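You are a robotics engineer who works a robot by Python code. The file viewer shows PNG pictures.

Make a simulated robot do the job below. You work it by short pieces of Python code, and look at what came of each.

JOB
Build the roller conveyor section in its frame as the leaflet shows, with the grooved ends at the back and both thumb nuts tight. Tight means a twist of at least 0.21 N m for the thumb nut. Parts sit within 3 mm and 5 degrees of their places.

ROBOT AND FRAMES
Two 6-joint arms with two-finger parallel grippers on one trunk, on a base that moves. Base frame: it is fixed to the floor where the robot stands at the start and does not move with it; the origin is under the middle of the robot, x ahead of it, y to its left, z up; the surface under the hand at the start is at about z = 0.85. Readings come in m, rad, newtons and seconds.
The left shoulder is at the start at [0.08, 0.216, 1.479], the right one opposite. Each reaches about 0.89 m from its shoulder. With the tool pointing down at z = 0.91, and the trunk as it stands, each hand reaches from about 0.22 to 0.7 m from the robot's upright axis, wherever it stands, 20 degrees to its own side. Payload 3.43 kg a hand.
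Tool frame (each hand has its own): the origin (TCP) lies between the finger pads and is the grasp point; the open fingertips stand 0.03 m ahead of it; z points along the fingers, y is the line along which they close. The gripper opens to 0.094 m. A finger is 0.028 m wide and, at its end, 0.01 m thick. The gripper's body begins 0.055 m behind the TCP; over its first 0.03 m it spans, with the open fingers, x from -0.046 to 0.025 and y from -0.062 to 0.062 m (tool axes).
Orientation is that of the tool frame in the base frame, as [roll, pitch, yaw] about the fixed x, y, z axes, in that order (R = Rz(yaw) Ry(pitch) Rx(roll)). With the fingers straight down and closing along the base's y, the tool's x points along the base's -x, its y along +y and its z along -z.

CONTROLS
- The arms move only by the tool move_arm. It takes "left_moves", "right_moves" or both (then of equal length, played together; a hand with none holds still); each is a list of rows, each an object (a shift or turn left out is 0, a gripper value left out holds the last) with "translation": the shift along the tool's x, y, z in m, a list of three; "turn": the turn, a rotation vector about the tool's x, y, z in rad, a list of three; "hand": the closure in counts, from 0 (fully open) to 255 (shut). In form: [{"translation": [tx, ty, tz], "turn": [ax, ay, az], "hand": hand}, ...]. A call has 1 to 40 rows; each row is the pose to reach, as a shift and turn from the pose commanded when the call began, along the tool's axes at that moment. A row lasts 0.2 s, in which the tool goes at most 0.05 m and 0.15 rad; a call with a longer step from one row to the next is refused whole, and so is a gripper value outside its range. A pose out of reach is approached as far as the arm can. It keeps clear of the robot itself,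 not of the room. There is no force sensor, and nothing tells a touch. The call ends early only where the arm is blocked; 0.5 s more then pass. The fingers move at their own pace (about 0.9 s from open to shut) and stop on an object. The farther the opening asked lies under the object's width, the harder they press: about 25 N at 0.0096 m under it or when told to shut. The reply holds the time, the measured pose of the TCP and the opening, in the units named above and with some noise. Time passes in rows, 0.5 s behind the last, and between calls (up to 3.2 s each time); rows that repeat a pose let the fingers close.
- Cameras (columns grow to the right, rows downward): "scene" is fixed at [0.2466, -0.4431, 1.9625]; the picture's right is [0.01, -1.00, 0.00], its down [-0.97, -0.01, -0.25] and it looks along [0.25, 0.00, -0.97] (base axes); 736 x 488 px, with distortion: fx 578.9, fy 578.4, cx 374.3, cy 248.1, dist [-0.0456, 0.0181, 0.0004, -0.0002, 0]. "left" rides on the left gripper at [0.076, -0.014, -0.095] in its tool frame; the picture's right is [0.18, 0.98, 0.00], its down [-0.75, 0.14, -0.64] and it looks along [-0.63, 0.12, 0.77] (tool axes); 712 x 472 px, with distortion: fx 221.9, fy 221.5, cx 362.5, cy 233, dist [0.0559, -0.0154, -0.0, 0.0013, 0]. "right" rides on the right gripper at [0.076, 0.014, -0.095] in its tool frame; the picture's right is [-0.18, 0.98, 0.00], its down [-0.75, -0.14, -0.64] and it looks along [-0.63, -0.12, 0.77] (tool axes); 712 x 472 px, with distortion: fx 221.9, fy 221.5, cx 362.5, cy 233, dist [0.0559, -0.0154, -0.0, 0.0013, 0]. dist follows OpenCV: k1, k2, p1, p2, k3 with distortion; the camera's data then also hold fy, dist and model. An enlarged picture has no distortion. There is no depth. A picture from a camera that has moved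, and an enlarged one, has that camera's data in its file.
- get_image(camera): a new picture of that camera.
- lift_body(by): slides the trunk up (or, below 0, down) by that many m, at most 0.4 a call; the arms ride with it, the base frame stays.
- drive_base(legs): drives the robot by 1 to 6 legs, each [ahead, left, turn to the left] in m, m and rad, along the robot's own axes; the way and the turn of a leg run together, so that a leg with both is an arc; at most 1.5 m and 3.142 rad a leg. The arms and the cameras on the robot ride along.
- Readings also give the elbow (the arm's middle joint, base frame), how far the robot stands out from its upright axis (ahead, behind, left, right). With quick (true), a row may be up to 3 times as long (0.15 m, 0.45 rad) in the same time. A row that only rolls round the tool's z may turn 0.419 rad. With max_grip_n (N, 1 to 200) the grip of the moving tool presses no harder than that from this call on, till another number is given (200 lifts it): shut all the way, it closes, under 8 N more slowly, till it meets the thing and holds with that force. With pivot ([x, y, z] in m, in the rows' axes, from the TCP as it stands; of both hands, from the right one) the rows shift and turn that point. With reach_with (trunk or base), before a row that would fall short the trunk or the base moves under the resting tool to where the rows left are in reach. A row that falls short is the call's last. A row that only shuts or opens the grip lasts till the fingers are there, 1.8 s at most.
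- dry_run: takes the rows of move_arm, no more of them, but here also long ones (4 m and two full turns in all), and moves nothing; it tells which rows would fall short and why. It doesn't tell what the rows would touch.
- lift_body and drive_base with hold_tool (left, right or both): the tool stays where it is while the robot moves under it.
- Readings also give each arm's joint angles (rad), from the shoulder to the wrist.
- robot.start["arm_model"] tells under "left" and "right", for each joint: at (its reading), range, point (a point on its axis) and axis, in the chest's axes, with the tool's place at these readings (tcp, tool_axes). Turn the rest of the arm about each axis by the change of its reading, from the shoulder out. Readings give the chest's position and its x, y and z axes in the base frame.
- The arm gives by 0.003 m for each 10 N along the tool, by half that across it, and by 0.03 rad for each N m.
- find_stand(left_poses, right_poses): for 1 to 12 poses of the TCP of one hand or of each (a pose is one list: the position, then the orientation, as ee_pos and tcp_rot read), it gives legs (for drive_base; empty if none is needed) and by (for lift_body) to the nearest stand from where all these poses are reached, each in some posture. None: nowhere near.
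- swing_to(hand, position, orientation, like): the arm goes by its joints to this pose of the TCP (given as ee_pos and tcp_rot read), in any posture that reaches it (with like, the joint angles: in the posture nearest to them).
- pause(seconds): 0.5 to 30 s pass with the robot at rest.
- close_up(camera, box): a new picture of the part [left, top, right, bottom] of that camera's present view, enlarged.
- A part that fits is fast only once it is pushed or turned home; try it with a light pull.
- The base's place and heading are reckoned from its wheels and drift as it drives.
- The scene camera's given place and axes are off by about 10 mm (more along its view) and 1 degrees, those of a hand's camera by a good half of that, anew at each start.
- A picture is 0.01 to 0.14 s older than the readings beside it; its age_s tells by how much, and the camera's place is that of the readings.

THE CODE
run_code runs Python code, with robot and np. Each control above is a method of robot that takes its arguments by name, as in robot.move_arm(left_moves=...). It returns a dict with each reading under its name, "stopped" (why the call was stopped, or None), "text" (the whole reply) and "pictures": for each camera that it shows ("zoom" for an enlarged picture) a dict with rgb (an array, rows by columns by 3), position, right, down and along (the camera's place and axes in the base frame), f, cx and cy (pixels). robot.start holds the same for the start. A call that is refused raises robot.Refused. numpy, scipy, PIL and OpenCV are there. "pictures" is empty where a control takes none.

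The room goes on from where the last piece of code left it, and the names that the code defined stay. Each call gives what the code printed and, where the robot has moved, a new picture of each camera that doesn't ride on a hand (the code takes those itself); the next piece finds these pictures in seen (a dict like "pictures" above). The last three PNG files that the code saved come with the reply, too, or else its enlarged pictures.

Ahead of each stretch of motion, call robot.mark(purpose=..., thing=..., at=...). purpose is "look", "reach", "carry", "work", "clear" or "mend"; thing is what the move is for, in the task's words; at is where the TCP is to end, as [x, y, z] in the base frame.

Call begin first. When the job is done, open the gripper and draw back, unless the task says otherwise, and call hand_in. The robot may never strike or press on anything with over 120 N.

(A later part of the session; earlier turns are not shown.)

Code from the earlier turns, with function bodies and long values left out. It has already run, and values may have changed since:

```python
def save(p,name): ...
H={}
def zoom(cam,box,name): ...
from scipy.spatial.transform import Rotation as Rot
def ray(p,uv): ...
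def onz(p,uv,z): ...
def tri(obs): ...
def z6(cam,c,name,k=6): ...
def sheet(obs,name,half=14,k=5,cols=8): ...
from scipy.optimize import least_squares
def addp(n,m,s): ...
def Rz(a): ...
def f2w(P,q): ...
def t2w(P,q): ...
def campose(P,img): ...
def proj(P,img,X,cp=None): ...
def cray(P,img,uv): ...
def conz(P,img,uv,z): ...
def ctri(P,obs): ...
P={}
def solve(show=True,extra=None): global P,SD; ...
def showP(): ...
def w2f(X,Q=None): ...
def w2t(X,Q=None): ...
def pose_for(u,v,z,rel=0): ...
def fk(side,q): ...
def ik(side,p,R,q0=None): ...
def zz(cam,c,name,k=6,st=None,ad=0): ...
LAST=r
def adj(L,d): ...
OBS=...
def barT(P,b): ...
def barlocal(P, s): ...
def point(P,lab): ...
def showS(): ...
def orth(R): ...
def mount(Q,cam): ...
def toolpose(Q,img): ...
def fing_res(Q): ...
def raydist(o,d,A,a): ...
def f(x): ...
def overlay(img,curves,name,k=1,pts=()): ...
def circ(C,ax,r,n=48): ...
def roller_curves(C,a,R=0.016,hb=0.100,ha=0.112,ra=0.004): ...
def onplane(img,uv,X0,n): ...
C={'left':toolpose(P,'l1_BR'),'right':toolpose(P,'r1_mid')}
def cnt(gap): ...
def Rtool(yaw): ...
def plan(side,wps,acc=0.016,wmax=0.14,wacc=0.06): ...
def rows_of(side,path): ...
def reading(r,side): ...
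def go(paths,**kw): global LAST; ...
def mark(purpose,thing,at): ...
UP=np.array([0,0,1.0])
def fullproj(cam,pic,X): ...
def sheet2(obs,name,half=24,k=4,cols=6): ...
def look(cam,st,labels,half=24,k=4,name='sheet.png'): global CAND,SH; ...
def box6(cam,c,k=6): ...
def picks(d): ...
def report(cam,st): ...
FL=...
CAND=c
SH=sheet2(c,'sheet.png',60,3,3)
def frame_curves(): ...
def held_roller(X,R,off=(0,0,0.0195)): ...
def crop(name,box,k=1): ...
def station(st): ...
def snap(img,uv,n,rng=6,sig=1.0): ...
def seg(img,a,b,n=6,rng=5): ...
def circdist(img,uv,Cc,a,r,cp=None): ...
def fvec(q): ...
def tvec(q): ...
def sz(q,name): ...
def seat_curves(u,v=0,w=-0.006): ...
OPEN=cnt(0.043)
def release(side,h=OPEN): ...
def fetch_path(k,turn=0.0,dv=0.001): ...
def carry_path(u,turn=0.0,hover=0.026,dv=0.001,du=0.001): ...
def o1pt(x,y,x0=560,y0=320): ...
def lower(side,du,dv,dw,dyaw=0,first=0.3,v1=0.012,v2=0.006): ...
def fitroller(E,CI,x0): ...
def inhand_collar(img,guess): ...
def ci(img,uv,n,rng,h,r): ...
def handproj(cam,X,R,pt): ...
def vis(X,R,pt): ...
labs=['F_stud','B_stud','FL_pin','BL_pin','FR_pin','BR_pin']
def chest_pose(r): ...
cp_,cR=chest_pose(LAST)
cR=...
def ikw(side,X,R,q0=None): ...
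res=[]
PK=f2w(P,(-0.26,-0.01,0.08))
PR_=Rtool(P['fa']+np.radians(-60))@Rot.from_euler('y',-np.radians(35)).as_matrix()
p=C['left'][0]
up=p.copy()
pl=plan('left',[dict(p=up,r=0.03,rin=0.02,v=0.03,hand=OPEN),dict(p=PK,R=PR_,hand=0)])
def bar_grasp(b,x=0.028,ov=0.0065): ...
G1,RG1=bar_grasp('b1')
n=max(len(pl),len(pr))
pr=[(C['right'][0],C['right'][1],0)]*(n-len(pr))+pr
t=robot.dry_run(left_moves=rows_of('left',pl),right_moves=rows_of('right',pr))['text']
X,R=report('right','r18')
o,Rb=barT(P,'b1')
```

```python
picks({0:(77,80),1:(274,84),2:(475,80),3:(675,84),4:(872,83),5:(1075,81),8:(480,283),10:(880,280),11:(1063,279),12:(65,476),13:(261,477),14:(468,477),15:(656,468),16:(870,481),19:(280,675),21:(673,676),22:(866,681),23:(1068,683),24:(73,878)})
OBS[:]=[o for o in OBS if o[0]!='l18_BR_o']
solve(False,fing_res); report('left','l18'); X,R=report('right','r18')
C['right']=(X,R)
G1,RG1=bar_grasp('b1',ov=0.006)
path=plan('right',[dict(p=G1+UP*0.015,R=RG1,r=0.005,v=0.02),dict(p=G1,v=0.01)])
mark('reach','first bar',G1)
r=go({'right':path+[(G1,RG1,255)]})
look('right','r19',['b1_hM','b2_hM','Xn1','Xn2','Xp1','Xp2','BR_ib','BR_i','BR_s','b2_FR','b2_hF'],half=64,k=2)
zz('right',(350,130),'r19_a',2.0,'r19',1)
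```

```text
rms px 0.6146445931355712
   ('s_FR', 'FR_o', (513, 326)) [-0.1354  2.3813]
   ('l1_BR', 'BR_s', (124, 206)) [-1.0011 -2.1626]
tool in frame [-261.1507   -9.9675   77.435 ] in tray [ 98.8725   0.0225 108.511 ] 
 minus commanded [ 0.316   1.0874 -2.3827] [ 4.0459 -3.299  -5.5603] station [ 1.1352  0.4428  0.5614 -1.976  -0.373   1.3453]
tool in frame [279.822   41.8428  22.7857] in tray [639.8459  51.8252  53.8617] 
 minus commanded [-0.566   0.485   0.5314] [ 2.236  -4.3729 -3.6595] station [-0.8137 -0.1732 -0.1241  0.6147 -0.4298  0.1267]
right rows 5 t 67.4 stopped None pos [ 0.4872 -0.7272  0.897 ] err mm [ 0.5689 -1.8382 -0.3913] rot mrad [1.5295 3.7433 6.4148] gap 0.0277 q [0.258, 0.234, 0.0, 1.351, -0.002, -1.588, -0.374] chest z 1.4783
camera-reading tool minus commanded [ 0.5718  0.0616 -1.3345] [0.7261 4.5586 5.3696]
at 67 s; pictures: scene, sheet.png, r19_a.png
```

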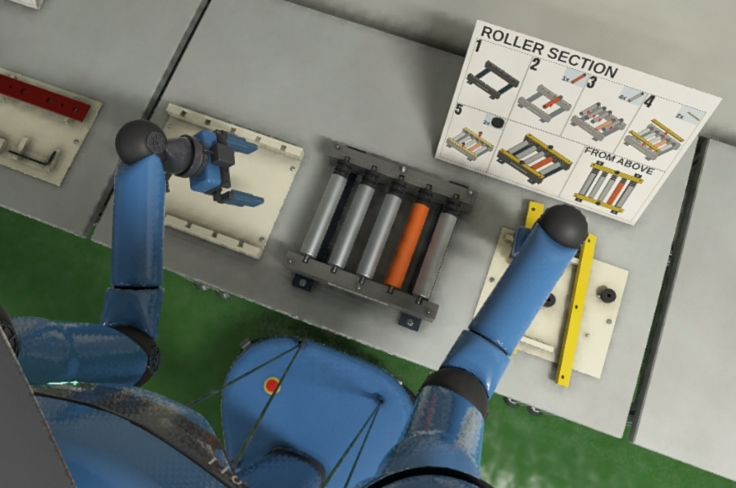

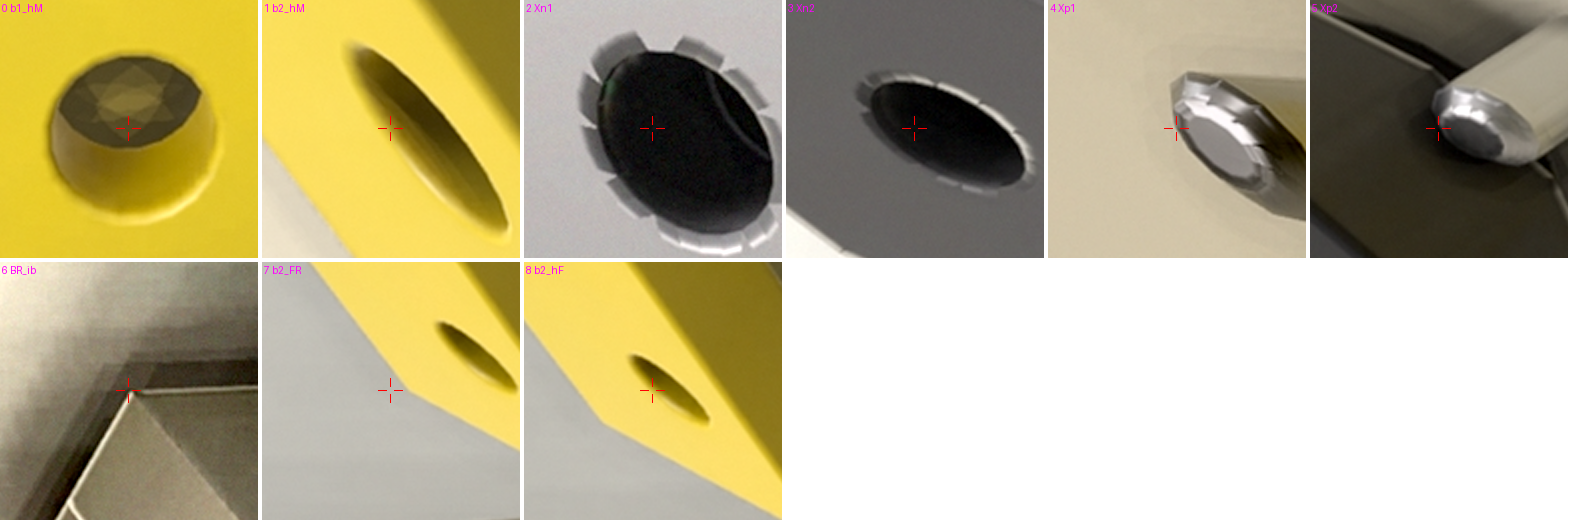

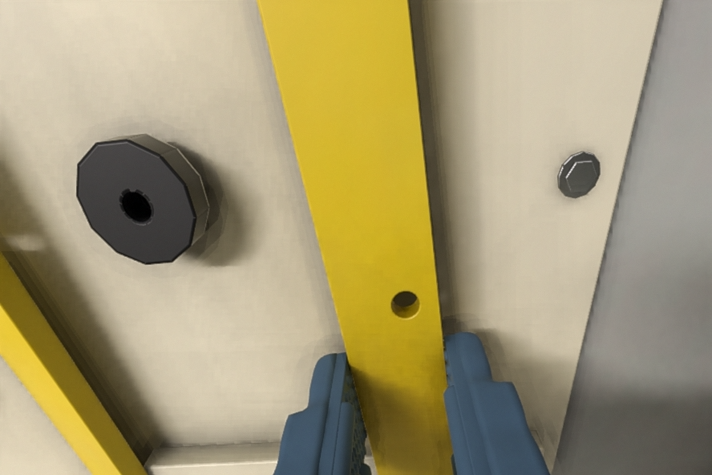

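```python
picks({1:(429,140),2:(685,142),3:(946,134),4:(1224,150),5:(1474,134),6:(133,391),7:(407,390),8:(669,390)})
solve(False,fing_res); X,R=report('right','r19')
o,Rb=barT(P,'b1'); print('bar as it lay, in the tool',(o-X)@R*1000,Rot.from_matrix((R@Rot.from_euler('y',np.pi).as_matrix()).T@Rb).as_rotvec()*1000)
RB0=Rot.from_euler('y',np.pi).as_matrix()    # bar axes in the tool, nominal
def bar_curves(o,Rb,rh=0.0036):
    L,bo,bi,bt=P['bL'],P['bo'],-P['bi'],P['bt']; cs=[]
    for z in(0,-bt):
        for y in(bo,bi): cs.append([o+Rb@np.array([x,y,z]) for x in np.linspace(-L,L,61)])
        for x in(-L,L): cs.append([o+Rb@np.array([x,y,z]) for y in(bo,bi)])
        for x in(-P['bh'],0,P['bh']): cs.append(circ(o+Rb@np.array([x,0,z]),Rb[:,2],rh))
    return cs
def linedist(img,uv,A,B,cp=None):
    a,b=proj(P,img,np.array([A,B]),cp); d=(b-a)/np.linalg.norm(b-a); return d[0]*(uv[1]-a[1])-d[1]*(uv[0]-a[0])
def bar_inhand(img,hole,x0,cam='right'):
    X,R=toolpose(P,img); cp=campose(P,img); cph=campose(P,hole[0])
    def pose(x): return X+R@x[:3],R@RB0@Rot.from_rotvec([0,x[3],x[4]]).as_matrix()
    x=np.array(x0,float)
    for rng in(8,3):
        o,Rb=pose(x); E=[]
        for y in(P['bo'],-P['bi']):
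            a,b=proj(P,img,np.array([o+Rb@np.array([xx,y,0]) for xx in(x[0]-0.078,x[0]-0.022)]))
            E+=[(y,uv) for _,uv in seg(img,a,b,10,rng)]
        def f(x):
            o,Rb=pose(x)
            return np.r_[[linedist(img,uv,o+Rb@np.array([-0.04,y,0]),o+Rb@np.array([0.02,y,0]),cp) for y,uv in E],(proj(P,hole[0],o,cph)-hole[1])]
        s=least_squares(f,x,x_scale=0.001,loss='soft_l1',f_scale=0.7); x=s.x
    print('bar in hand',x*1000,'res',np.abs(s.fun).max(),len(E)); return x
n,l,uv=CAND[0]; hole=(n,(uv[0]+(134-128)/2,uv[1]+(139-128)/2))
bh1=bar_inhand('r19_a',hole,[0.028,0.005,0.023,0,0])
overlay('r19_a',bar_curves(X+R@bh1[:3],R@RB0@Rot.from_rotvec([0,*bh1[3:]]).as_matrix()),'o1.png',1.5)
```

```text
rms px 0.6100786982774609
   ('s_FR', 'FR_o', (513, 326)) [-0.1351  2.3854]
   ('l1_BR', 'BR_s', (124, 206)) [-1.0116 -2.1582]
   ('s_b_near', 'Xp1', (669.7, 84.3)) [ 0.2918 -2.0276]
tool in frame [280.7812  42.5489 -13.0154] in tray [640.8012  52.5323  18.0577] 
 minus commanded [-0.2068 -0.4456 -0.8839] [0.7753 4.4857 5.0918] station [-0.7797 -0.5053  0.4499  0.0488 -0.0726 -0.278 ]
bar as it lay, in the tool [27.7046  5.6934 23.2352] [ 2.0256 -4.5918 -4.9411]
bar in hand [27.8809  5.1192 22.7242  3.6764 -3.0639] res 0.25950763741593263 20
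at 67 s; pictures: o1.png
```

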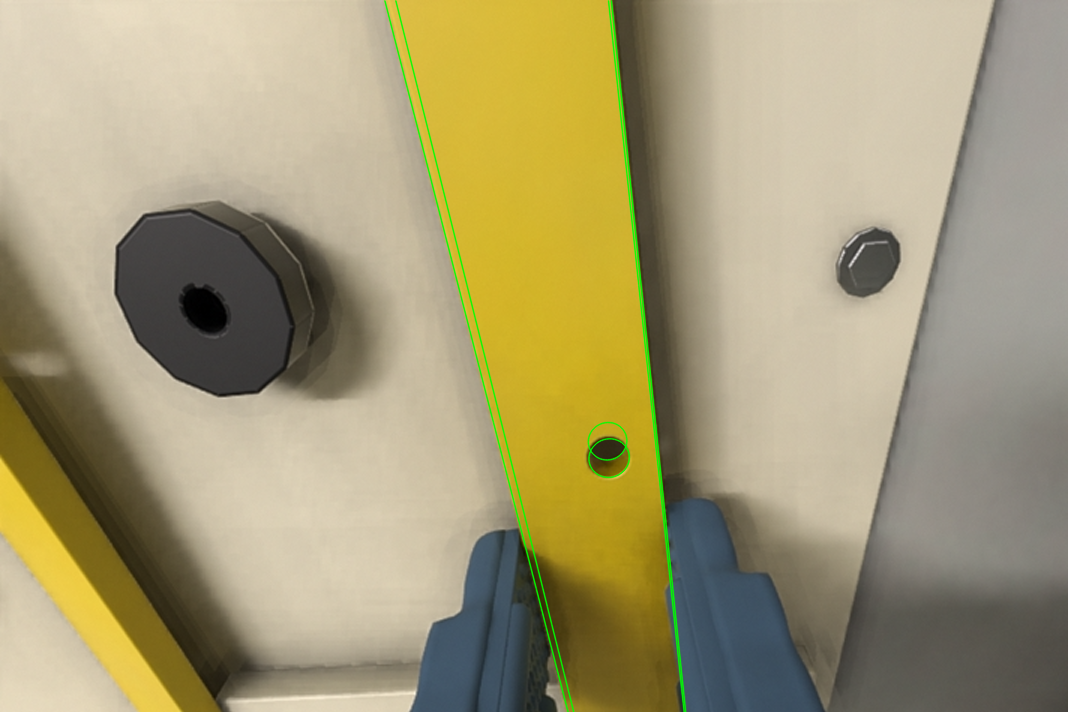

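```python
def bar_tool(side_v,wtop,ih,pitch=0.0):
    o=f2w(P,(0,side_v*P['pv'],wtop)); Rb=Rz(P['fa']-side_v*np.pi/2)
    R=Rb@(RB0@Rot.from_rotvec([0,pitch,ih[4]]).as_matrix()).T
    return o-R@ih[:3],R
Th,RT=bar_tool(1,0.0316,bh1)
p=C['right'][0]; up=p.copy(); up[2]=P['fz']+0.072; ab=Th.copy(); ab[2]=P['fz']+0.072
path=plan('right',[dict(p=up,r=0.04,rin=0.035,rout=0.03,v=0.03),dict(p=ab,r=0.02,rout=0.012,R=RT),dict(p=Th,v=0.012)])
def bar_ends(path,ih):
    return np.array([np.r_[w2f(p+R@(ih[:3]+[0.15,0,0.0076])),w2f(p+R@(ih[:3]+[-0.15,0,0.0076]))] for p,R,h in path])
print(bar_ends(path,bh1))
t=robot.dry_run(right_moves=rows_of('right',path))['text']; print(t)
if t.startswith('every row'):
    mark('carry','first bar',Th-UP*0.024)
    r=go({'right':path})
    look('right','r20',FL+['b2_hM','b2_hN','b2_NL','b2_hF','b2_FL','Xn1','Xn2'],half=48,k=2)
    save(H['r20'],'right20.png')
    zz('left',(340,225),'l20_B',5,'l18',1)
```

```text
[[ 0.2951 -0.1347 -0.0347  0.2615  0.1634 -0.0347]
 [ 0.2951 -0.1347 -0.0115  0.2615  0.1634 -0.0115]
 [ 0.2942 -0.1345  0.018   0.2606  0.1636  0.018 ]
 [ 0.2773 -0.131   0.0383  0.2507  0.1678  0.0383]
 [ 0.2428 -0.1278  0.0414  0.2563  0.1719  0.0414]
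 [ 0.1987 -0.1184  0.0417  0.2531  0.1766  0.0417]
 [ 0.1544 -0.1056  0.0417  0.2489  0.1791  0.0417]
 [ 0.1113 -0.0896  0.0417  0.244   0.1795  0.0417]
 [ 0.0698 -0.0706  0.0417  0.2382  0.1777  0.0417]
 [ 0.0302 -0.0489  0.0417  0.2312  0.1739  0.0417]
 [-0.007  -0.0247  0.0417  0.2226  0.1684  0.0417]
 [-0.0415  0.0016  0.0417  0.2124  0.1613  0.0417]
 [-0.0732  0.0296  0.0417  0.2003  0.1529  0.0417]
 [-0.1018  0.0588  0.0417  0.1861  0.1434  0.0417]
 [-0.1266  0.0884  0.0417  0.17    0.1334  0.0417]
 [-0.1374  0.1098  0.0412  0.1623  0.1235  0.0412]
 [-0.1429  0.119   0.0398  0.1571  0.1199  0.0398]
 [-0.1499  0.121   0.0313  0.1501  0.122   0.0313]
 [-0.15    0.1211  0.024   0.15    0.122   0.024 ]]
every row is in reach
right rows 19 t 71.7 stopped None pos [ 0.6436 -0.5168  0.9648] err mm [-0.3476 -2.192   0.9531] rot mrad [-7.3083  3.3076  4.4971] gap 0.0277 q [-0.279, 0.466, 0.0, 1.213, -0.005, -1.682, 1.843] chest z 1.4783
camera-reading tool minus commanded [-0.0449  0.3486 -0.9563] [-6.4086  4.1058  4.8206]
at 72 s; pictures: scene, sheet.png, right20.png, l20_B.png
```

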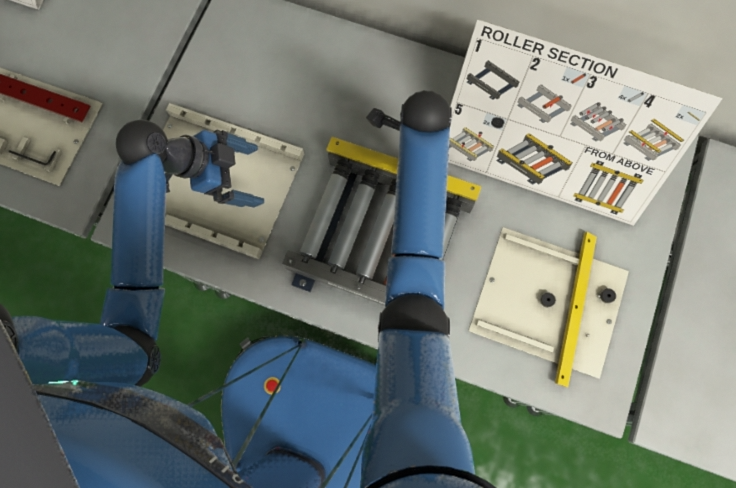

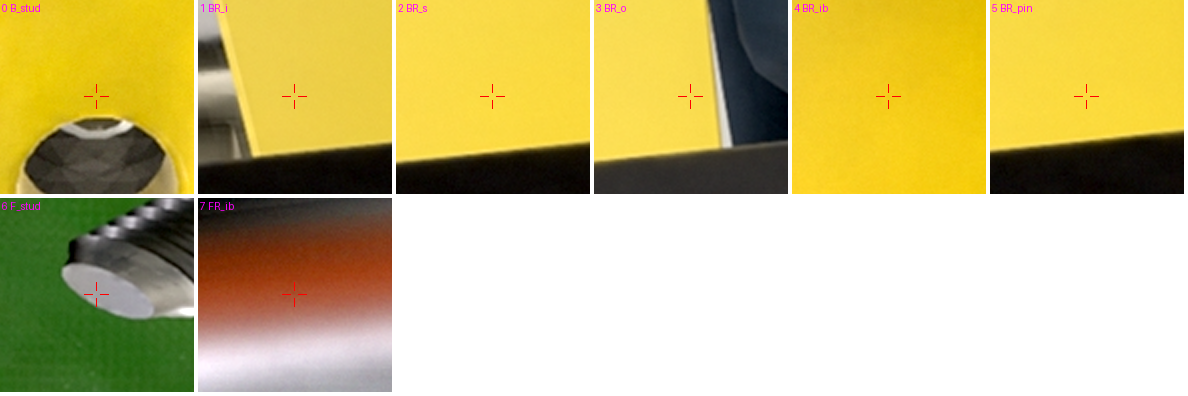

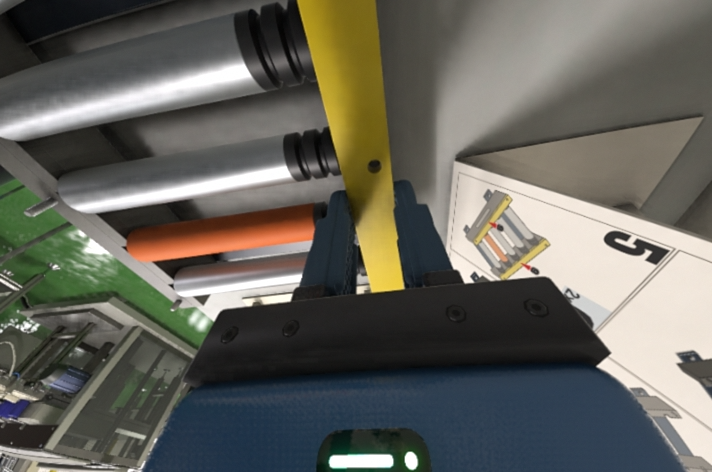

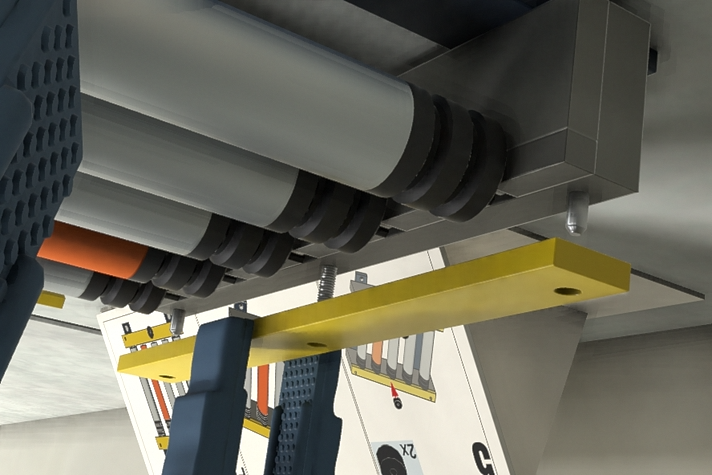

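```python
picks({6:(108,291)})
def newbar(b,o,Rb):
    e=Rot.from_matrix(Rb).as_euler('xyz')
    for k,m in zip(['x','y','z','ro','pi','ya'],[*o,*e]): addp(b+k,m,0.05); P[b+k]=m
newbar('b3',f2w(P,(0,P['pv'],0.0316)),Rz(P['fa']-np.pi/2))
look('scene','s20',['b3_hN','b3_NL','b3_NR','b3_hF','b3_FL','b3_FR'],name='sheet_s.png'); CS,SS=CAND,SH
look('left','l20',['b3_hN','b3_NL','b3_NR','b3_NLb','b3_NRb','b3_hM','b3_hF','b3_FR','b3_FRb','BL_i','BL_o','BL_pin','BL_ib','FL_o','FL_pin','F_stud','FR_pin','FL_i'],half=32,k=3)
```

```text
camera-reading tool minus commanded [-0.4808 -1.1042 -3.0876] [ 1.7766 -2.4216 -3.725 ]
at 72 s; pictures: sheet_s.png, sheet.png
```

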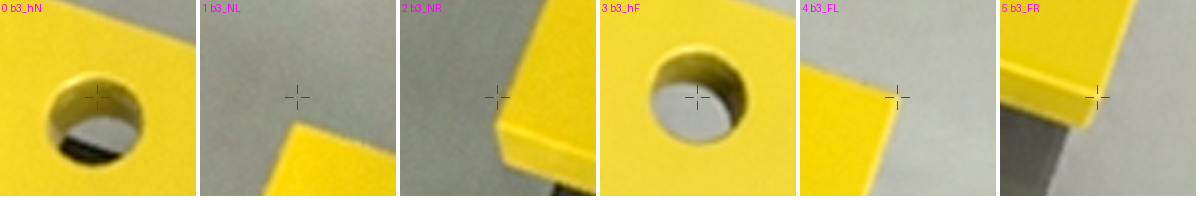

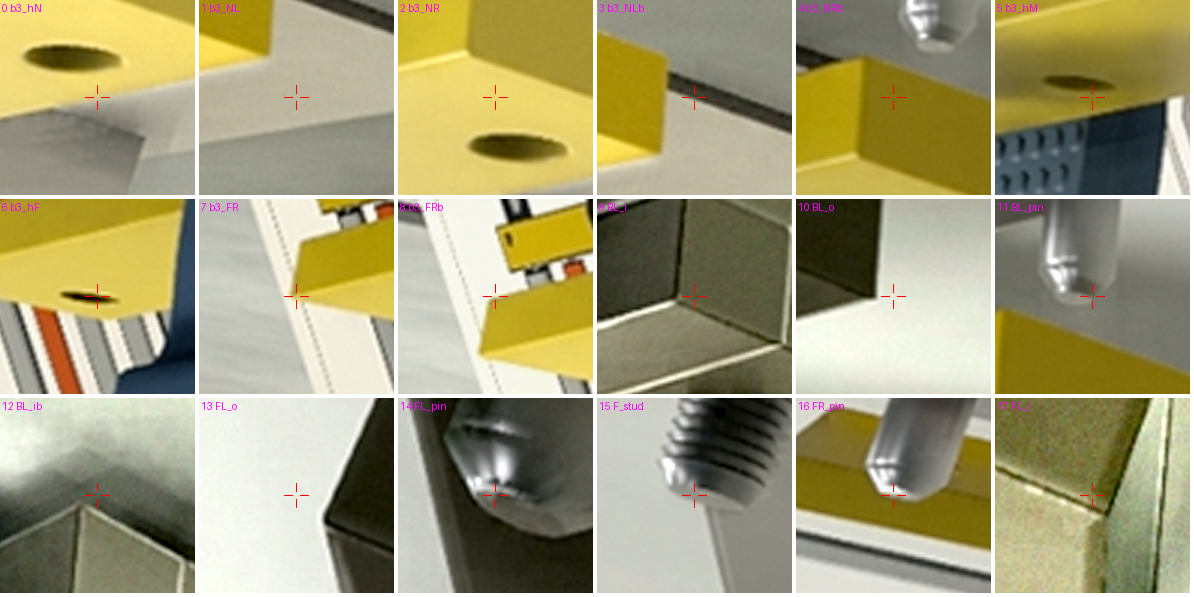

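```python
picks({0:(73,58),1:(270,56),2:(468,52),3:(667,60),4:(862,56),5:(1079,83),6:(90,297),7:(290,297),8:(489,298),9:(679,299),10:(876,297),11:(1073,298),12:(82,504),13:(323,523),14:(504,506),15:(700,498),16:(897,494),17:(1110,512)})
CAND,SH=CS,SS
picks({0:(96,121),1:(295,122),2:(495,121),3:(699,96),4:(898,97),5:(1097,97)})
solve(False,fing_res)
def bar_report(b):
    o,Rb=barT(P,b)
    for l in['hN','hM','hF']: print(l,w2f(point(P,b+'_'+l))*1000)
    print('roll pitch yaw',P[b+'ro']*1000,P[b+'pi']*1000,((P[b+'ya']-P['fa']+np.pi/4)%(np.pi/2)-np.pi/4)*1000,'sd',[round(SD[b+k]*1000,2) for k in['x','y','z','ro','pi','ya']])
bar_report('b3'); X,R=report('right','r20')
o,Rb=barT(P,'b3'); print('in hand',(o-X)@R*1000,Rot.from_matrix((R@RB0).T@Rb).as_rotvec()*1000)
```

```text
rms px 0.6194867837554074
   ('s_FR', 'FR_o', (513, 326)) [-0.1184  2.3041]
   ('l1_BR', 'BR_s', (124, 206)) [-0.9963 -2.2468]
   ('s_b_near', 'Xp1', (669.7, 84.3)) [ 0.289  -2.0225]
   ('l20_FL_pin', 'FL_pin', (np.float64(362.90253600192636), np.float64(242.01279180000554))) [2.8827 1.0957]
hN [-134.9551  120.4393   28.8846]
hM [  0.0153 120.9315  30.361 ]
hF [134.9858 121.4236  31.8374]
roll pitch yaw 3.700268133344718 -10.93842650468734 3.646283316134369 sd [np.float64(0.32), np.float64(0.32), np.float64(0.71), np.float64(6.7), np.float64(1.04), np.float64(1.07)]
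tool in frame [ 27.5447 116.1956  53.4345] in tray [387.4797 126.169   84.5015] 
 minus commanded [-0.2351  0.3348 -0.593 ] [-6.3329  4.2769  4.8678] station [-0.1907 -0.0139  0.3644  0.0754  0.1714  0.0465]
in hand [27.6612  4.9969 22.8598] [ 5.5003 -3.5254 -4.3094]
at 72 s; pictures: none, as the robot has not moved
```

```python
def correct(side,o,Rb,o_t,Rb_t):
    """rigid correction that takes the held part from (o,Rb) to (o_t,Rb_t), applied to the commanded pose"""
    p,R=C[side]; D=Rb_t@Rb.T; return o_t+D@(p-o),D@R
Rb_t=Rz(P['fa']-np.pi/2); Rb_m=Rot.from_euler('xyz',[0,P['b3pi'],P['b3ya']]).as_matrix()
p1,R1=correct('right',o,Rb_m,f2w(P,(0,P['pv'],0.0076+0.0205)),Rb_t)
path=plan('right',[dict(p=p1,R=R1,v=0.003,r=0.0005),dict(p=p1-UP*0.0055,v=0.004)])
mark('carry','first bar',p1-UP*0.019)
r=go({'right':path})
newbar('b4',f2w(P,(0,P['pv'],0.0226)),Rb_t)
look('scene','s21',['b4_hN','b4_NL','b4_NR','b4_hF','b4_FL','b4_FR'],name='sheet_s.png'); CS,SS=CAND,SH
zz('left',(340,225),'l21_B',5,'l20',1)
zz('right',(372,168),'r21_h',6,'r20',1)
```

```text
right rows 3 t 72.6 stopped None pos [ 0.6441 -0.5146  0.9551] err mm [-0.2612  0.4027 -0.681 ] rot mrad [-4.5992 -1.0545 -1.8774] gap 0.0277 q [-0.274, 0.464, 0.0, 1.192, 0.007, -1.651, 1.848] chest z 1.4783
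at 73 s; pictures: scene, sheet_s.png, l21_B.png, r21_h.png
```

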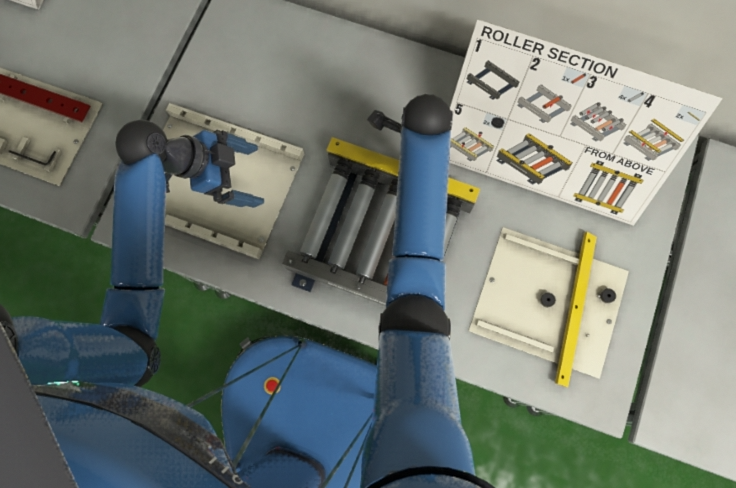

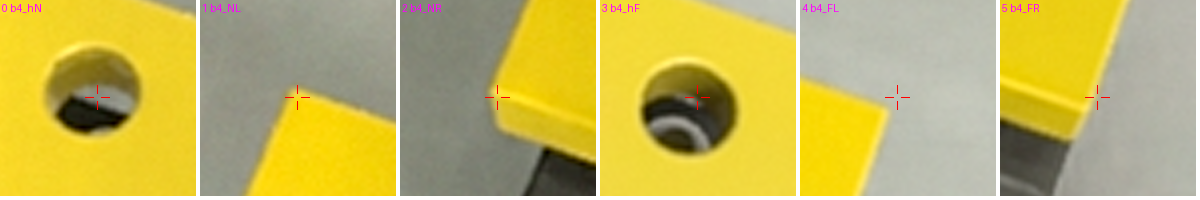

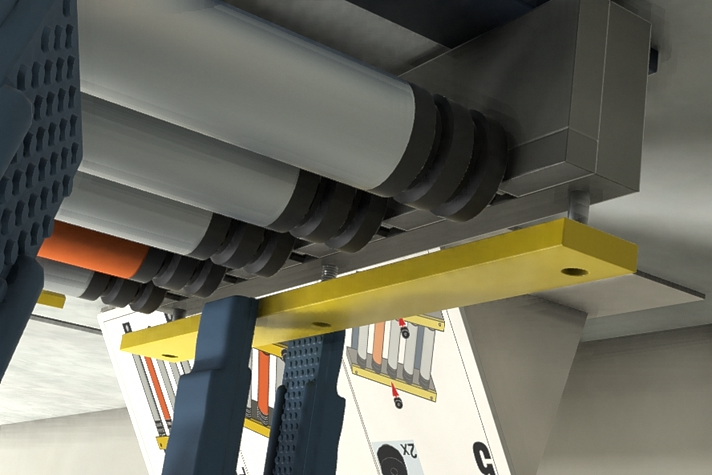

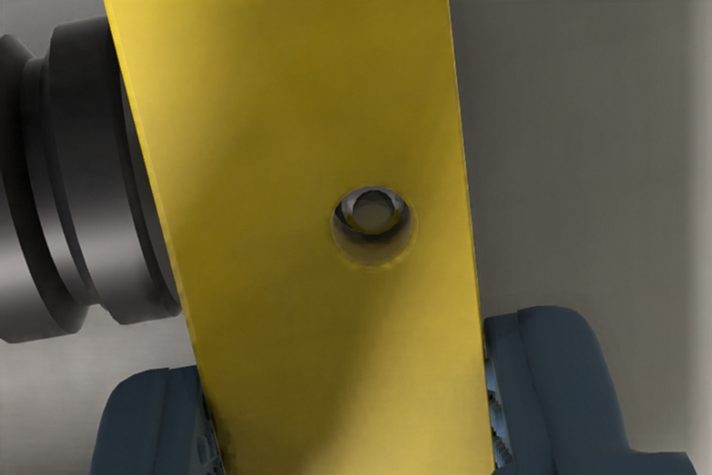

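```python
o=f2w(P,(0,P['pv'],0.0226)); p2,R2=correct('right',o,np.eye(3),o,Rz(0.003))
path=plan('right',[dict(p=p2-UP*0.002,R=R2,v=0.004,r=0.0005),dict(p=p2-UP*0.013,v=0.005)])
mark('carry','first bar',path[-1][0])
r=go({'right':path})
zz('left',(340,225),'l22_B',5,'l20',1)
zz('right',(372,168),'r22_h',5,'r20',1)
sz((0.1,0.12,0.01),'s22_B')
```

```text
right rows 4 t 73.7 stopped None pos [ 0.6443 -0.5144  0.9411] err mm [-0.1353  0.6446 -1.681 ] rot mrad [-4.9374 -2.0208  4.1136] gap 0.0277 q [-0.274, 0.466, 0.0, 1.145, 0.005, -1.609, 1.841] chest z 1.4783
at 74 s; pictures: scene, l22_B.png, r22_h.png, s22_B.png
```

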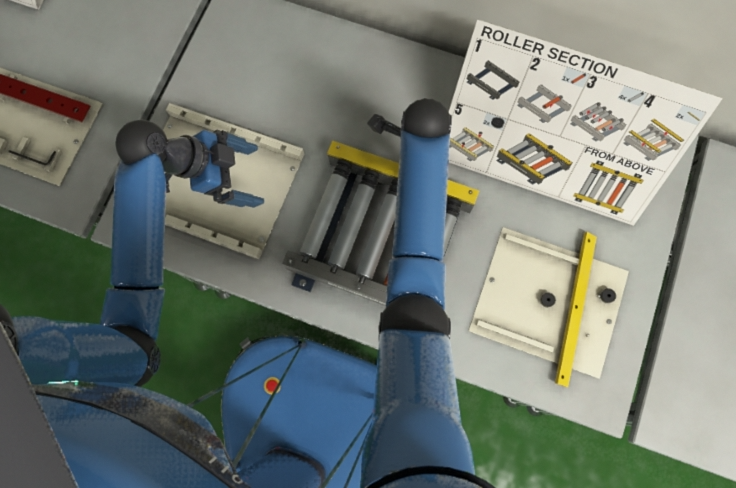

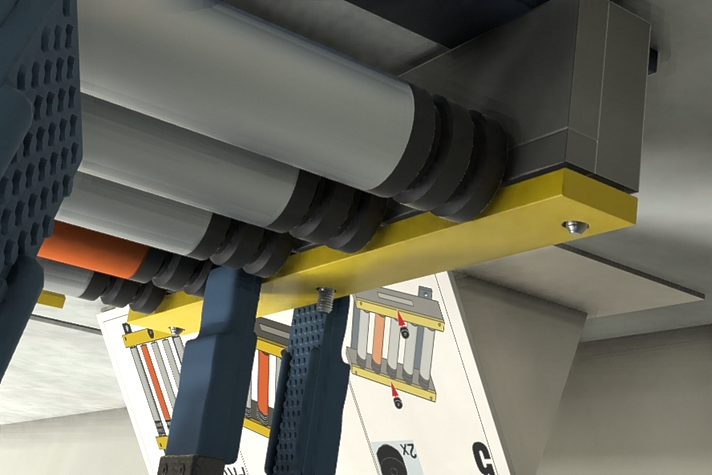

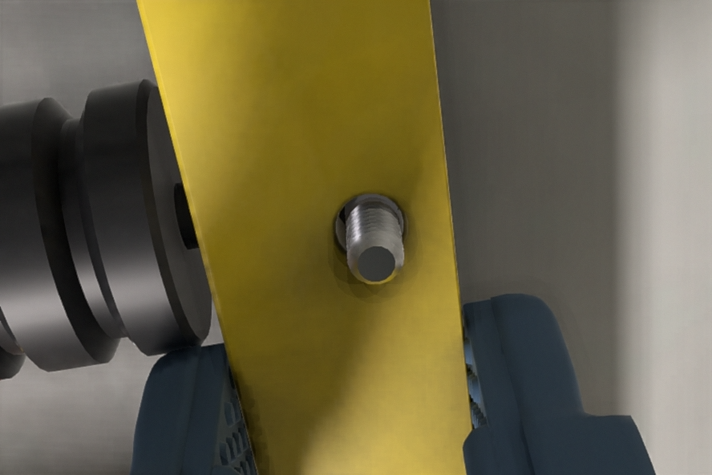

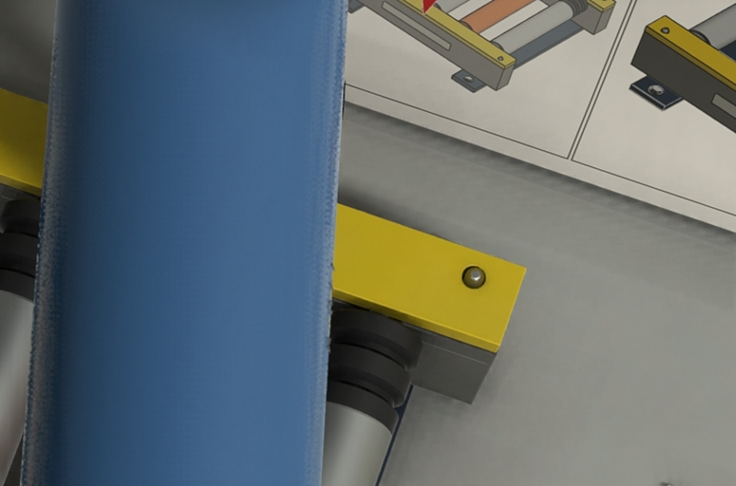

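```python
mark('clear','first bar',C['right'][0]+UP*0.035)
go({'right':release('right',cnt(0.040))})
o2,_=barT(P,'b2'); Rf2=Rz(P['b2ya']); ZP=0.8537
def b2pt(x,y,ztip): q=o2+Rf2@np.array([x,y,0]); q[2]=ztip+0.030; return q
Hv=b2pt(0.028,-0.005,0.886)
p=C['right'][0]; up=p.copy(); up[2]=P['fz']+0.066; ab=Hv.copy(); ab[2]=P['fz']+0.05
path=plan('right',[dict(p=up,r=0.03,rin=0.018,v=0.025),dict(p=ab,r=0.04,rout=0.03,R=Rtool(P['b2ya'])),dict(p=Hv,v=0.02)])
print(np.array([w2f(p[0]) for p in path]))
t=robot.dry_run(right_moves=rows_of('right',path))['text']; print(t)
if t.startswith('every row'):
    mark('reach','second bar',b2pt(0.028,-0.005,ZP+0.0015))
    r=go({'right':path})
    look('right','r23',['BR_ib','BR_i','BR_pin','b2_hM','b2_hF','b2_FL','b2_FR','Xn1','Xn2','Xp1','Xp2'],half=64,k=2)
    save(H['r23'],'right23.png'); zz('left',(340,225),'l23_B',5,'l20',1)
```

```text
right rows 1 t 74.6 stopped None pos [ 0.6489 -0.5169  0.9424] err mm [ 4.4647 -1.8554 -0.381 ] rot mrad [-4.6922 -4.2381  2.0928] gap 0.0386 q [-0.274, 0.471, 0.0, 1.141, 0.003, -1.602, 1.843] chest z 1.4788
[[0.028  0.1171 0.0409]
 [0.0346 0.1154 0.0608]
 [0.0483 0.1118 0.0646]
 [0.0718 0.1057 0.0641]
 [0.1031 0.0975 0.0628]
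 [0.1343 0.0893 0.0614]
 [0.1656 0.0812 0.0601]
 [0.1968 0.073  0.0587]
 [0.2281 0.0648 0.0574]
 [0.2593 0.0566 0.056 ]
 [0.2906 0.0485 0.0547]
 [0.3218 0.0403 0.0533]
 [0.3531 0.0321 0.052 ]
 [0.3735 0.0268 0.0501]
 [0.3834 0.0242 0.0468]
 [0.3969 0.0207 0.0332]
 [0.3993 0.02   0.0141]
 [0.3993 0.02   0.0062]]
every row is in reach
right rows 18 t 78.8 stopped None pos [ 0.4255 -0.831   0.9165] err mm [ 1.5948 -1.9125  0.5   ] rot mrad [-4.0746  6.2988  3.0354] gap 0.0394 q [0.52, 0.3, 0.0, 1.319, -0.005, -1.618, -0.611] chest z 1.479
camera-reading tool minus commanded [0.9231 1.4637 0.0768] [-4.5976  5.4595  2.6169]
at 79 s; pictures: scene, sheet.png, right23.png, l23_B.png
```

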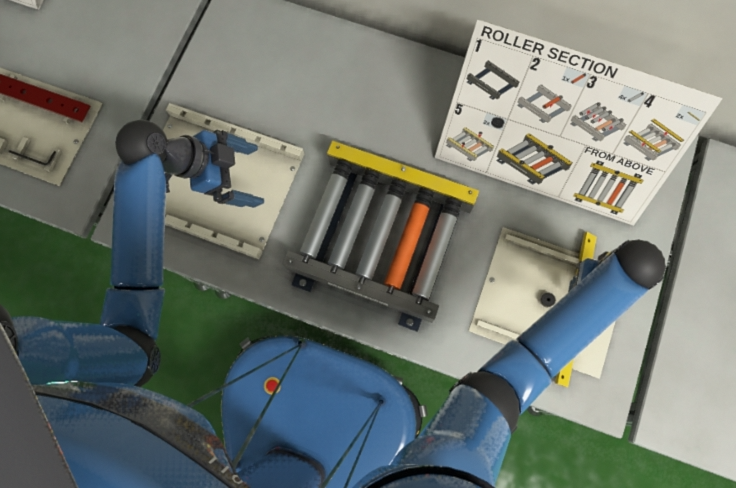

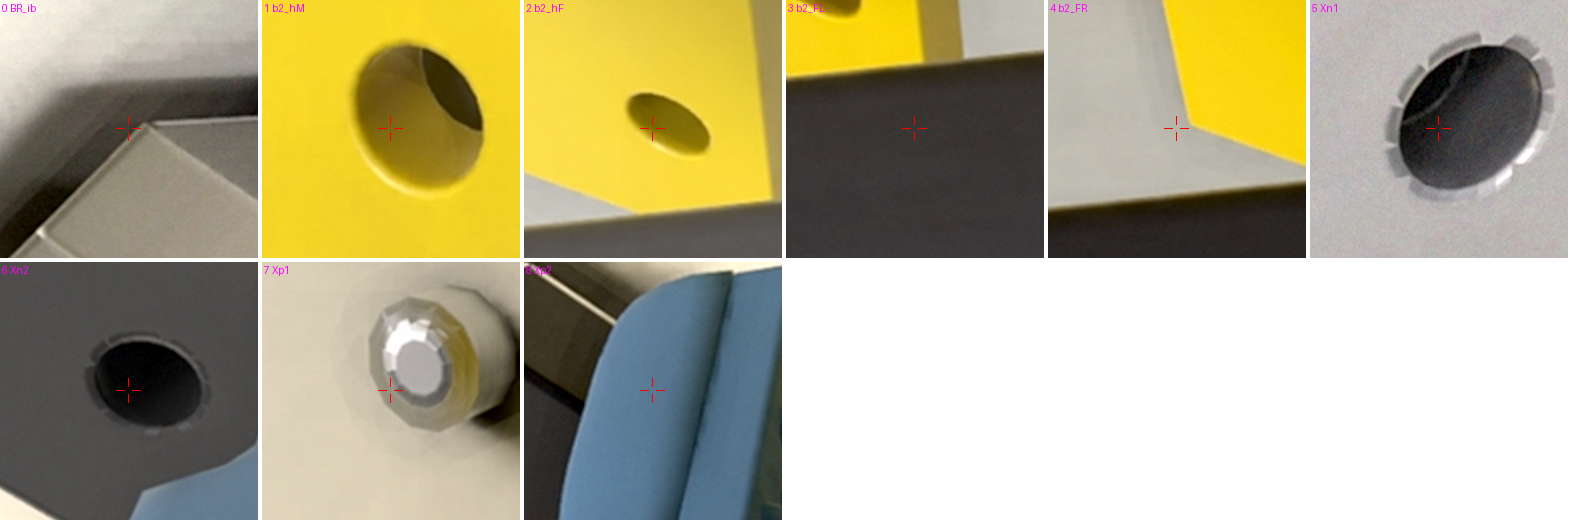

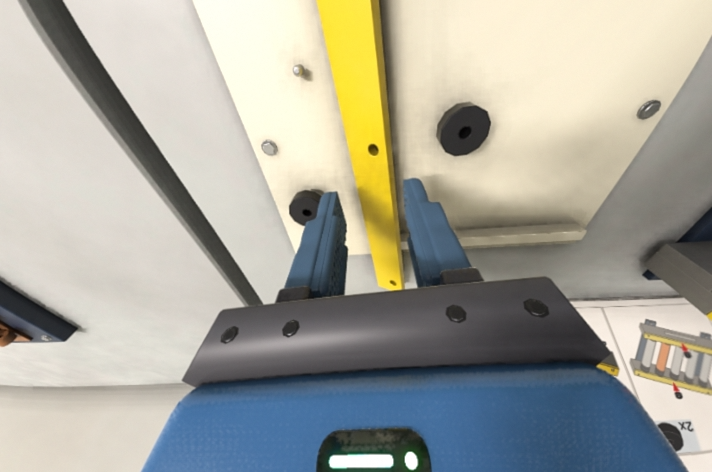

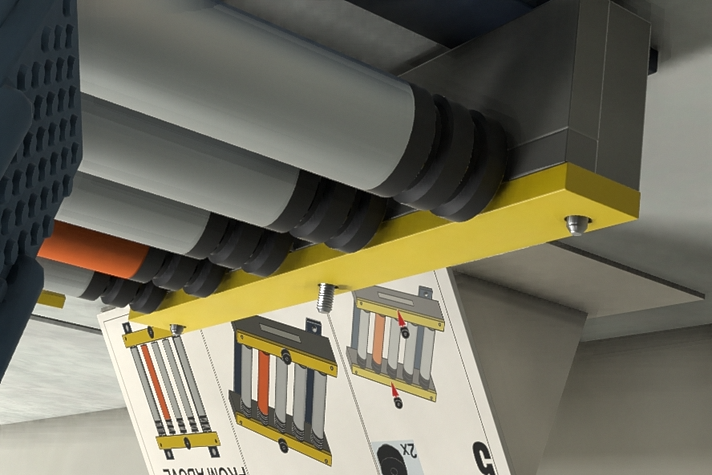

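```python
picks({0:(148,122),1:(418,119),2:(668,123),4:(1191,124),5:(1470,117),6:(148,384),7:(419,366)})
solve(False,fing_res); X,R=report('right','r23')
o2,_=barT(P,'b2'); Rf2=Rz(P['b2ya']); print('tool in bar 2',(X-o2)@Rf2*1000,X[2],Rot.from_matrix(R@Rtool(P['b2ya']).T).as_rotvec()*1000)
cs=frame_curves()
for k in range(5): cs+=seat_curves(0.056*(k-2))
sz((0.0,-0.108,0),'s23_F'); overlay('s23_F',cs,'o1.png',1.5)
sz((0.0,0.108,0),'s23_B'); overlay('s23_B',cs[-40:]+bar_curves(f2w(P,(0,P['pv'],0.0076)),Rz(P['fa']-np.pi/2)),'o2.png',1.5)
zz('right',(365,215),'r23_a',4,'r23',1)
def box_curves(X,R,lo,hi):
    c=np.array([[x,y,z] for x in(lo[0],hi[0]) for y in(lo[1],hi[1]) for z in(lo[2],hi[2])]); cs=[]
    for i in range(8):
        for b in(1,2,4):
            if not i&b: cs.append([X+R@c[i],X+R@c[i|b]])
    return cs
g=0.0394/2
overlay('r23_a',box_curves(X,R,(-0.014,g,0.005),(0.014,g+0.01,0.03))+box_curves(X,R,(-0.014,-g-0.01,0.005),(0.014,-g,0.03)),'o3.png',1.5)
```

```text
rms px 0.6196677264870547
   ('s_FR', 'FR_o', (513, 326)) [-0.1319  2.3179]
   ('l1_BR', 'BR_s', (124, 206)) [-0.9989 -2.2243]
   ('l20_FL_pin', 'FL_pin', (np.float64(362.90253600192636), np.float64(242.01279180000554))) [2.8842 1.0907]
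tool in frame [398.9811  20.8976   6.0932] in tray [758.8743  30.8625  37.1586] 
 minus commanded [ 0.8685  0.0528 -0.0623] [-4.1003  4.1143  3.6159] station [-0.0497 -1.4172 -0.1501  0.5019 -1.3423  1.0006]
tool in bar 2 [28.8792 -4.8567 45.8088] 0.9159376843877328 [-4.0999  4.1147  3.8026]
at 79 s; pictures: o2.png, r23_a.png, o3.png
```

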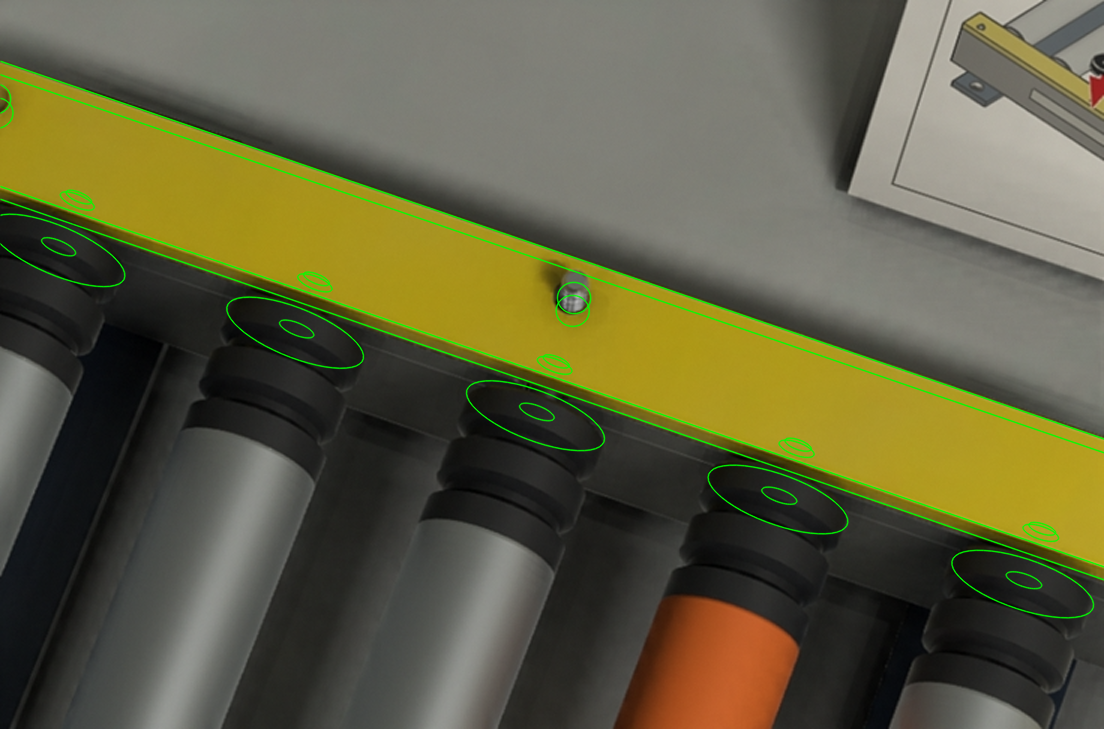

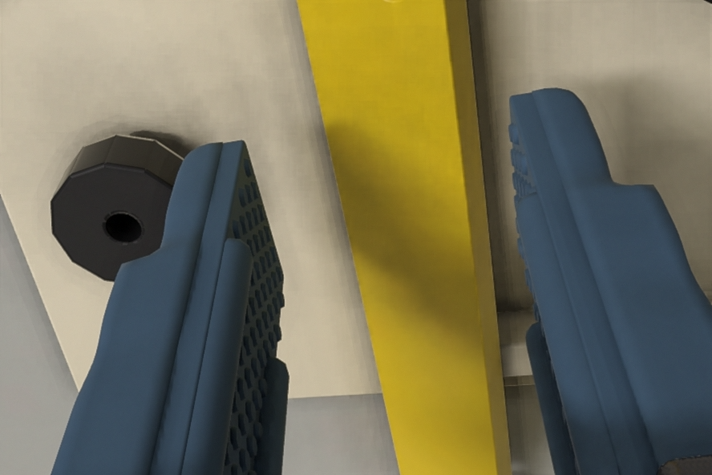

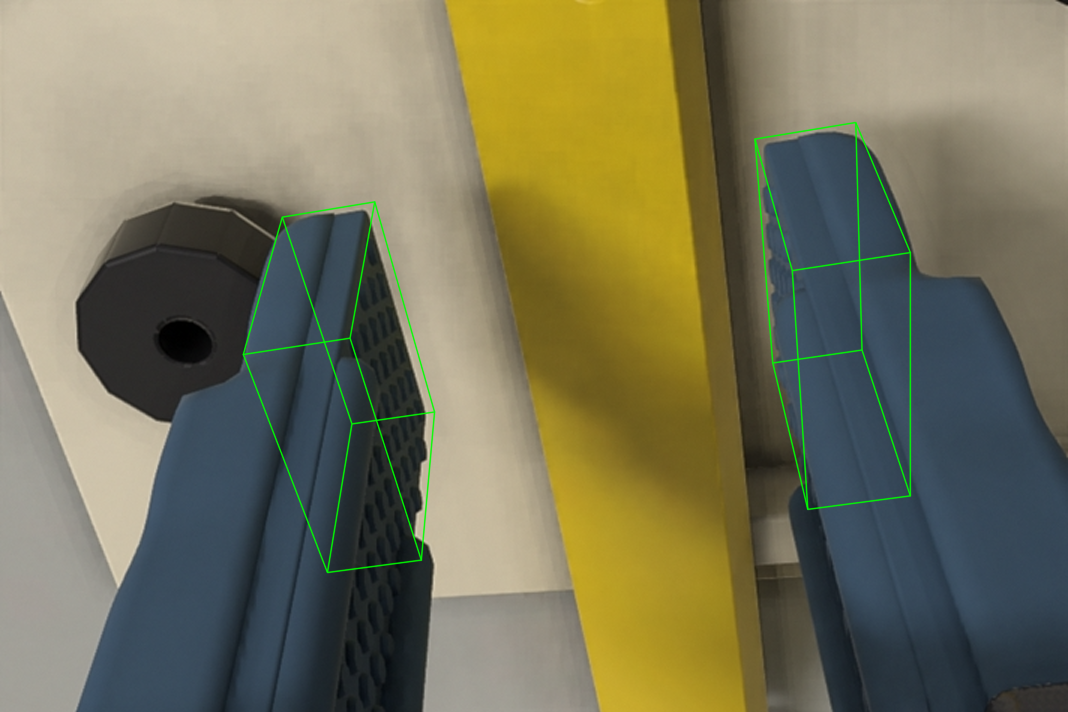

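```python
C['right']=(X,C['right'][1])
Rc=C['right'][1]; zt_=ZP+0.0022
A0=b2pt(0.028,-0.0042,zt_)
path=plan('right',[dict(p=A0+UP*0.012,r=0.004,v=0.015),dict(p=A0,v=0.008)])
hn=cnt(0.0318)
path+=[(A0,Rc,hn)]+[(b2pt(0.028,y,zt_),Rc,hn) for y in(-0.006,-0.0085,-0.0102,-0.0102,-0.0085,-0.007)]
mark('work','second bar',path[-1][0])
r=go({'right':path})
look('right','r24',['BR_ib','Xn1','Xn2','Xp1','b2_hM'],half=64,k=2)
zz('right',(350,130),'r24_a',2.0,'r24',1)
zz('scene',(570,360),'s24_n',6,'s0',1)
```

```text
right rows 11 t 82.2 stopped None pos [ 0.4247 -0.8325  0.8865] err mm [ 1.3432 -1.6324  0.6   ] rot mrad [-4.6025  4.3697  3.0298] gap 0.0316 q [0.525, 0.314, 0.0, 1.204, -0.005, -1.517, -0.614] chest z 1.479
camera-reading tool minus commanded [-0.3118 -0.6104  0.6098] [-4.5902  4.9706  4.7045]
at 82 s; pictures: scene, sheet.png, r24_a.png, s24_n.png
```

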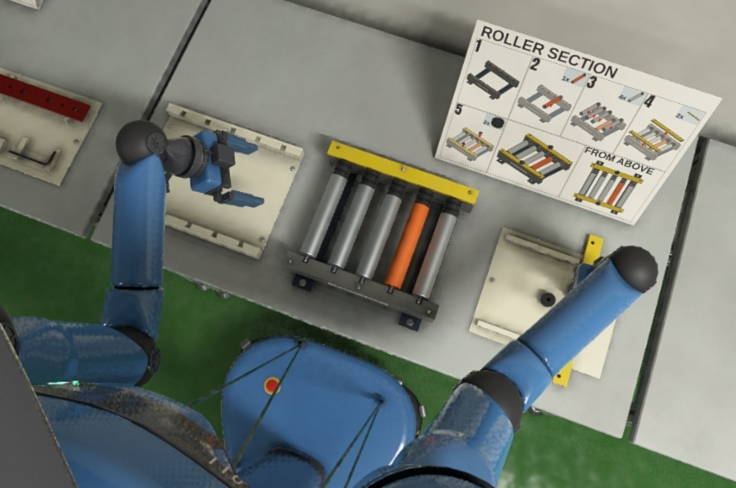

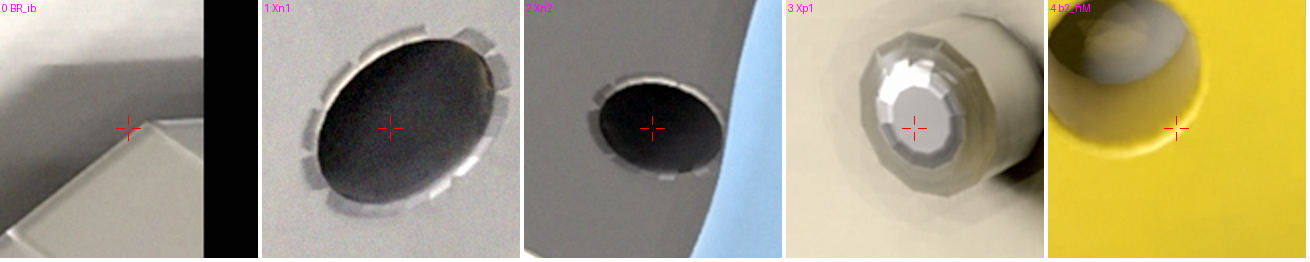

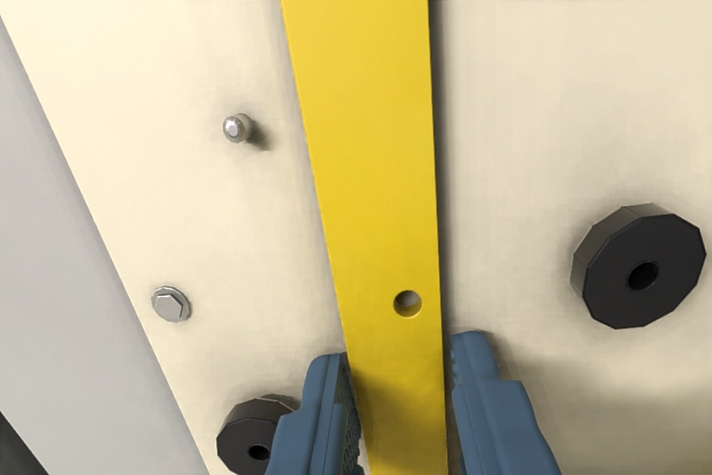

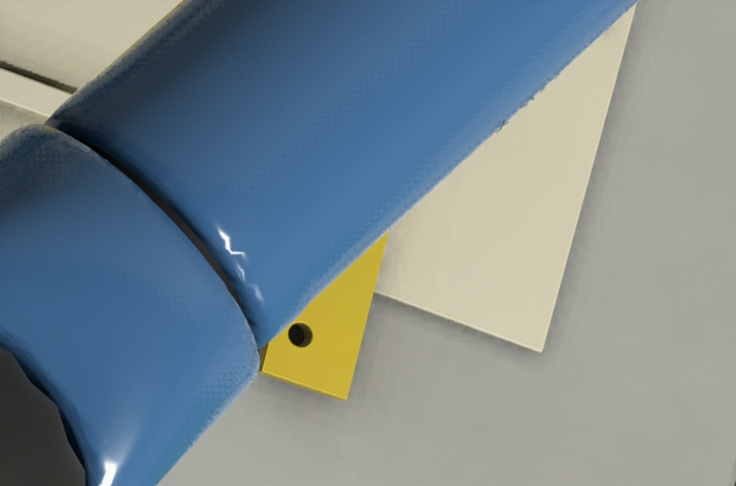

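```python
picks({0:(145,121),1:(407,121),2:(661,127),3:(920,119)})
solve(False,fing_res); X,R=report('right','r24')
hole=('r24_a',(407.3,303.5))
bh2=bar_inhand('r24_a',hole,[0.028,0.004,0.024,0,-0.02])
ob=X+R@bh2[:3]; Rb=R@RB0@Rot.from_rotvec([0,*bh2[3:]]).as_matrix(); print(ob,Rot.from_matrix(Rb).as_euler('xyz'),(X-o2)@Rf2*1000,X[2]-0.03-ZP)
overlay('r24_a',bar_curves(ob,Rb),'o1.png',1.5); overlay('s24_n',bar_curves(ob,Rb),'o2.png',1.5)
```

```text
rms px 0.6169049635879577
   ('s_FR', 'FR_o', (513, 326)) [-0.1276  2.3193]
   ('l1_BR', 'BR_s', (124, 206)) [-0.994  -2.2205]
   ('l20_FL_pin', 'FL_pin', (np.float64(362.90253600192636), np.float64(242.01279180000554))) [2.8766 1.087 ]
tool in frame [402.3443  20.4126 -23.5072] in tray [762.2188  30.3799   7.5581] 
 minus commanded [-0.2215 -1.118   0.4496] [-4.297   4.1629  3.7618] station [ 0.087  -0.501  -0.1668  0.2928 -0.8091 -0.9416]
bar in hand [ 27.3079   5.5037  24.7186 -62.8653   6.2504] res 2.9515694171281526 11
[ 0.3981 -0.8196  0.8617] [-0.0054 -0.0599 -0.2583] [28.0834 -8.1367 16.2207] 0.0026495825445106425
at 82 s; pictures: o1.png, o2.png
```

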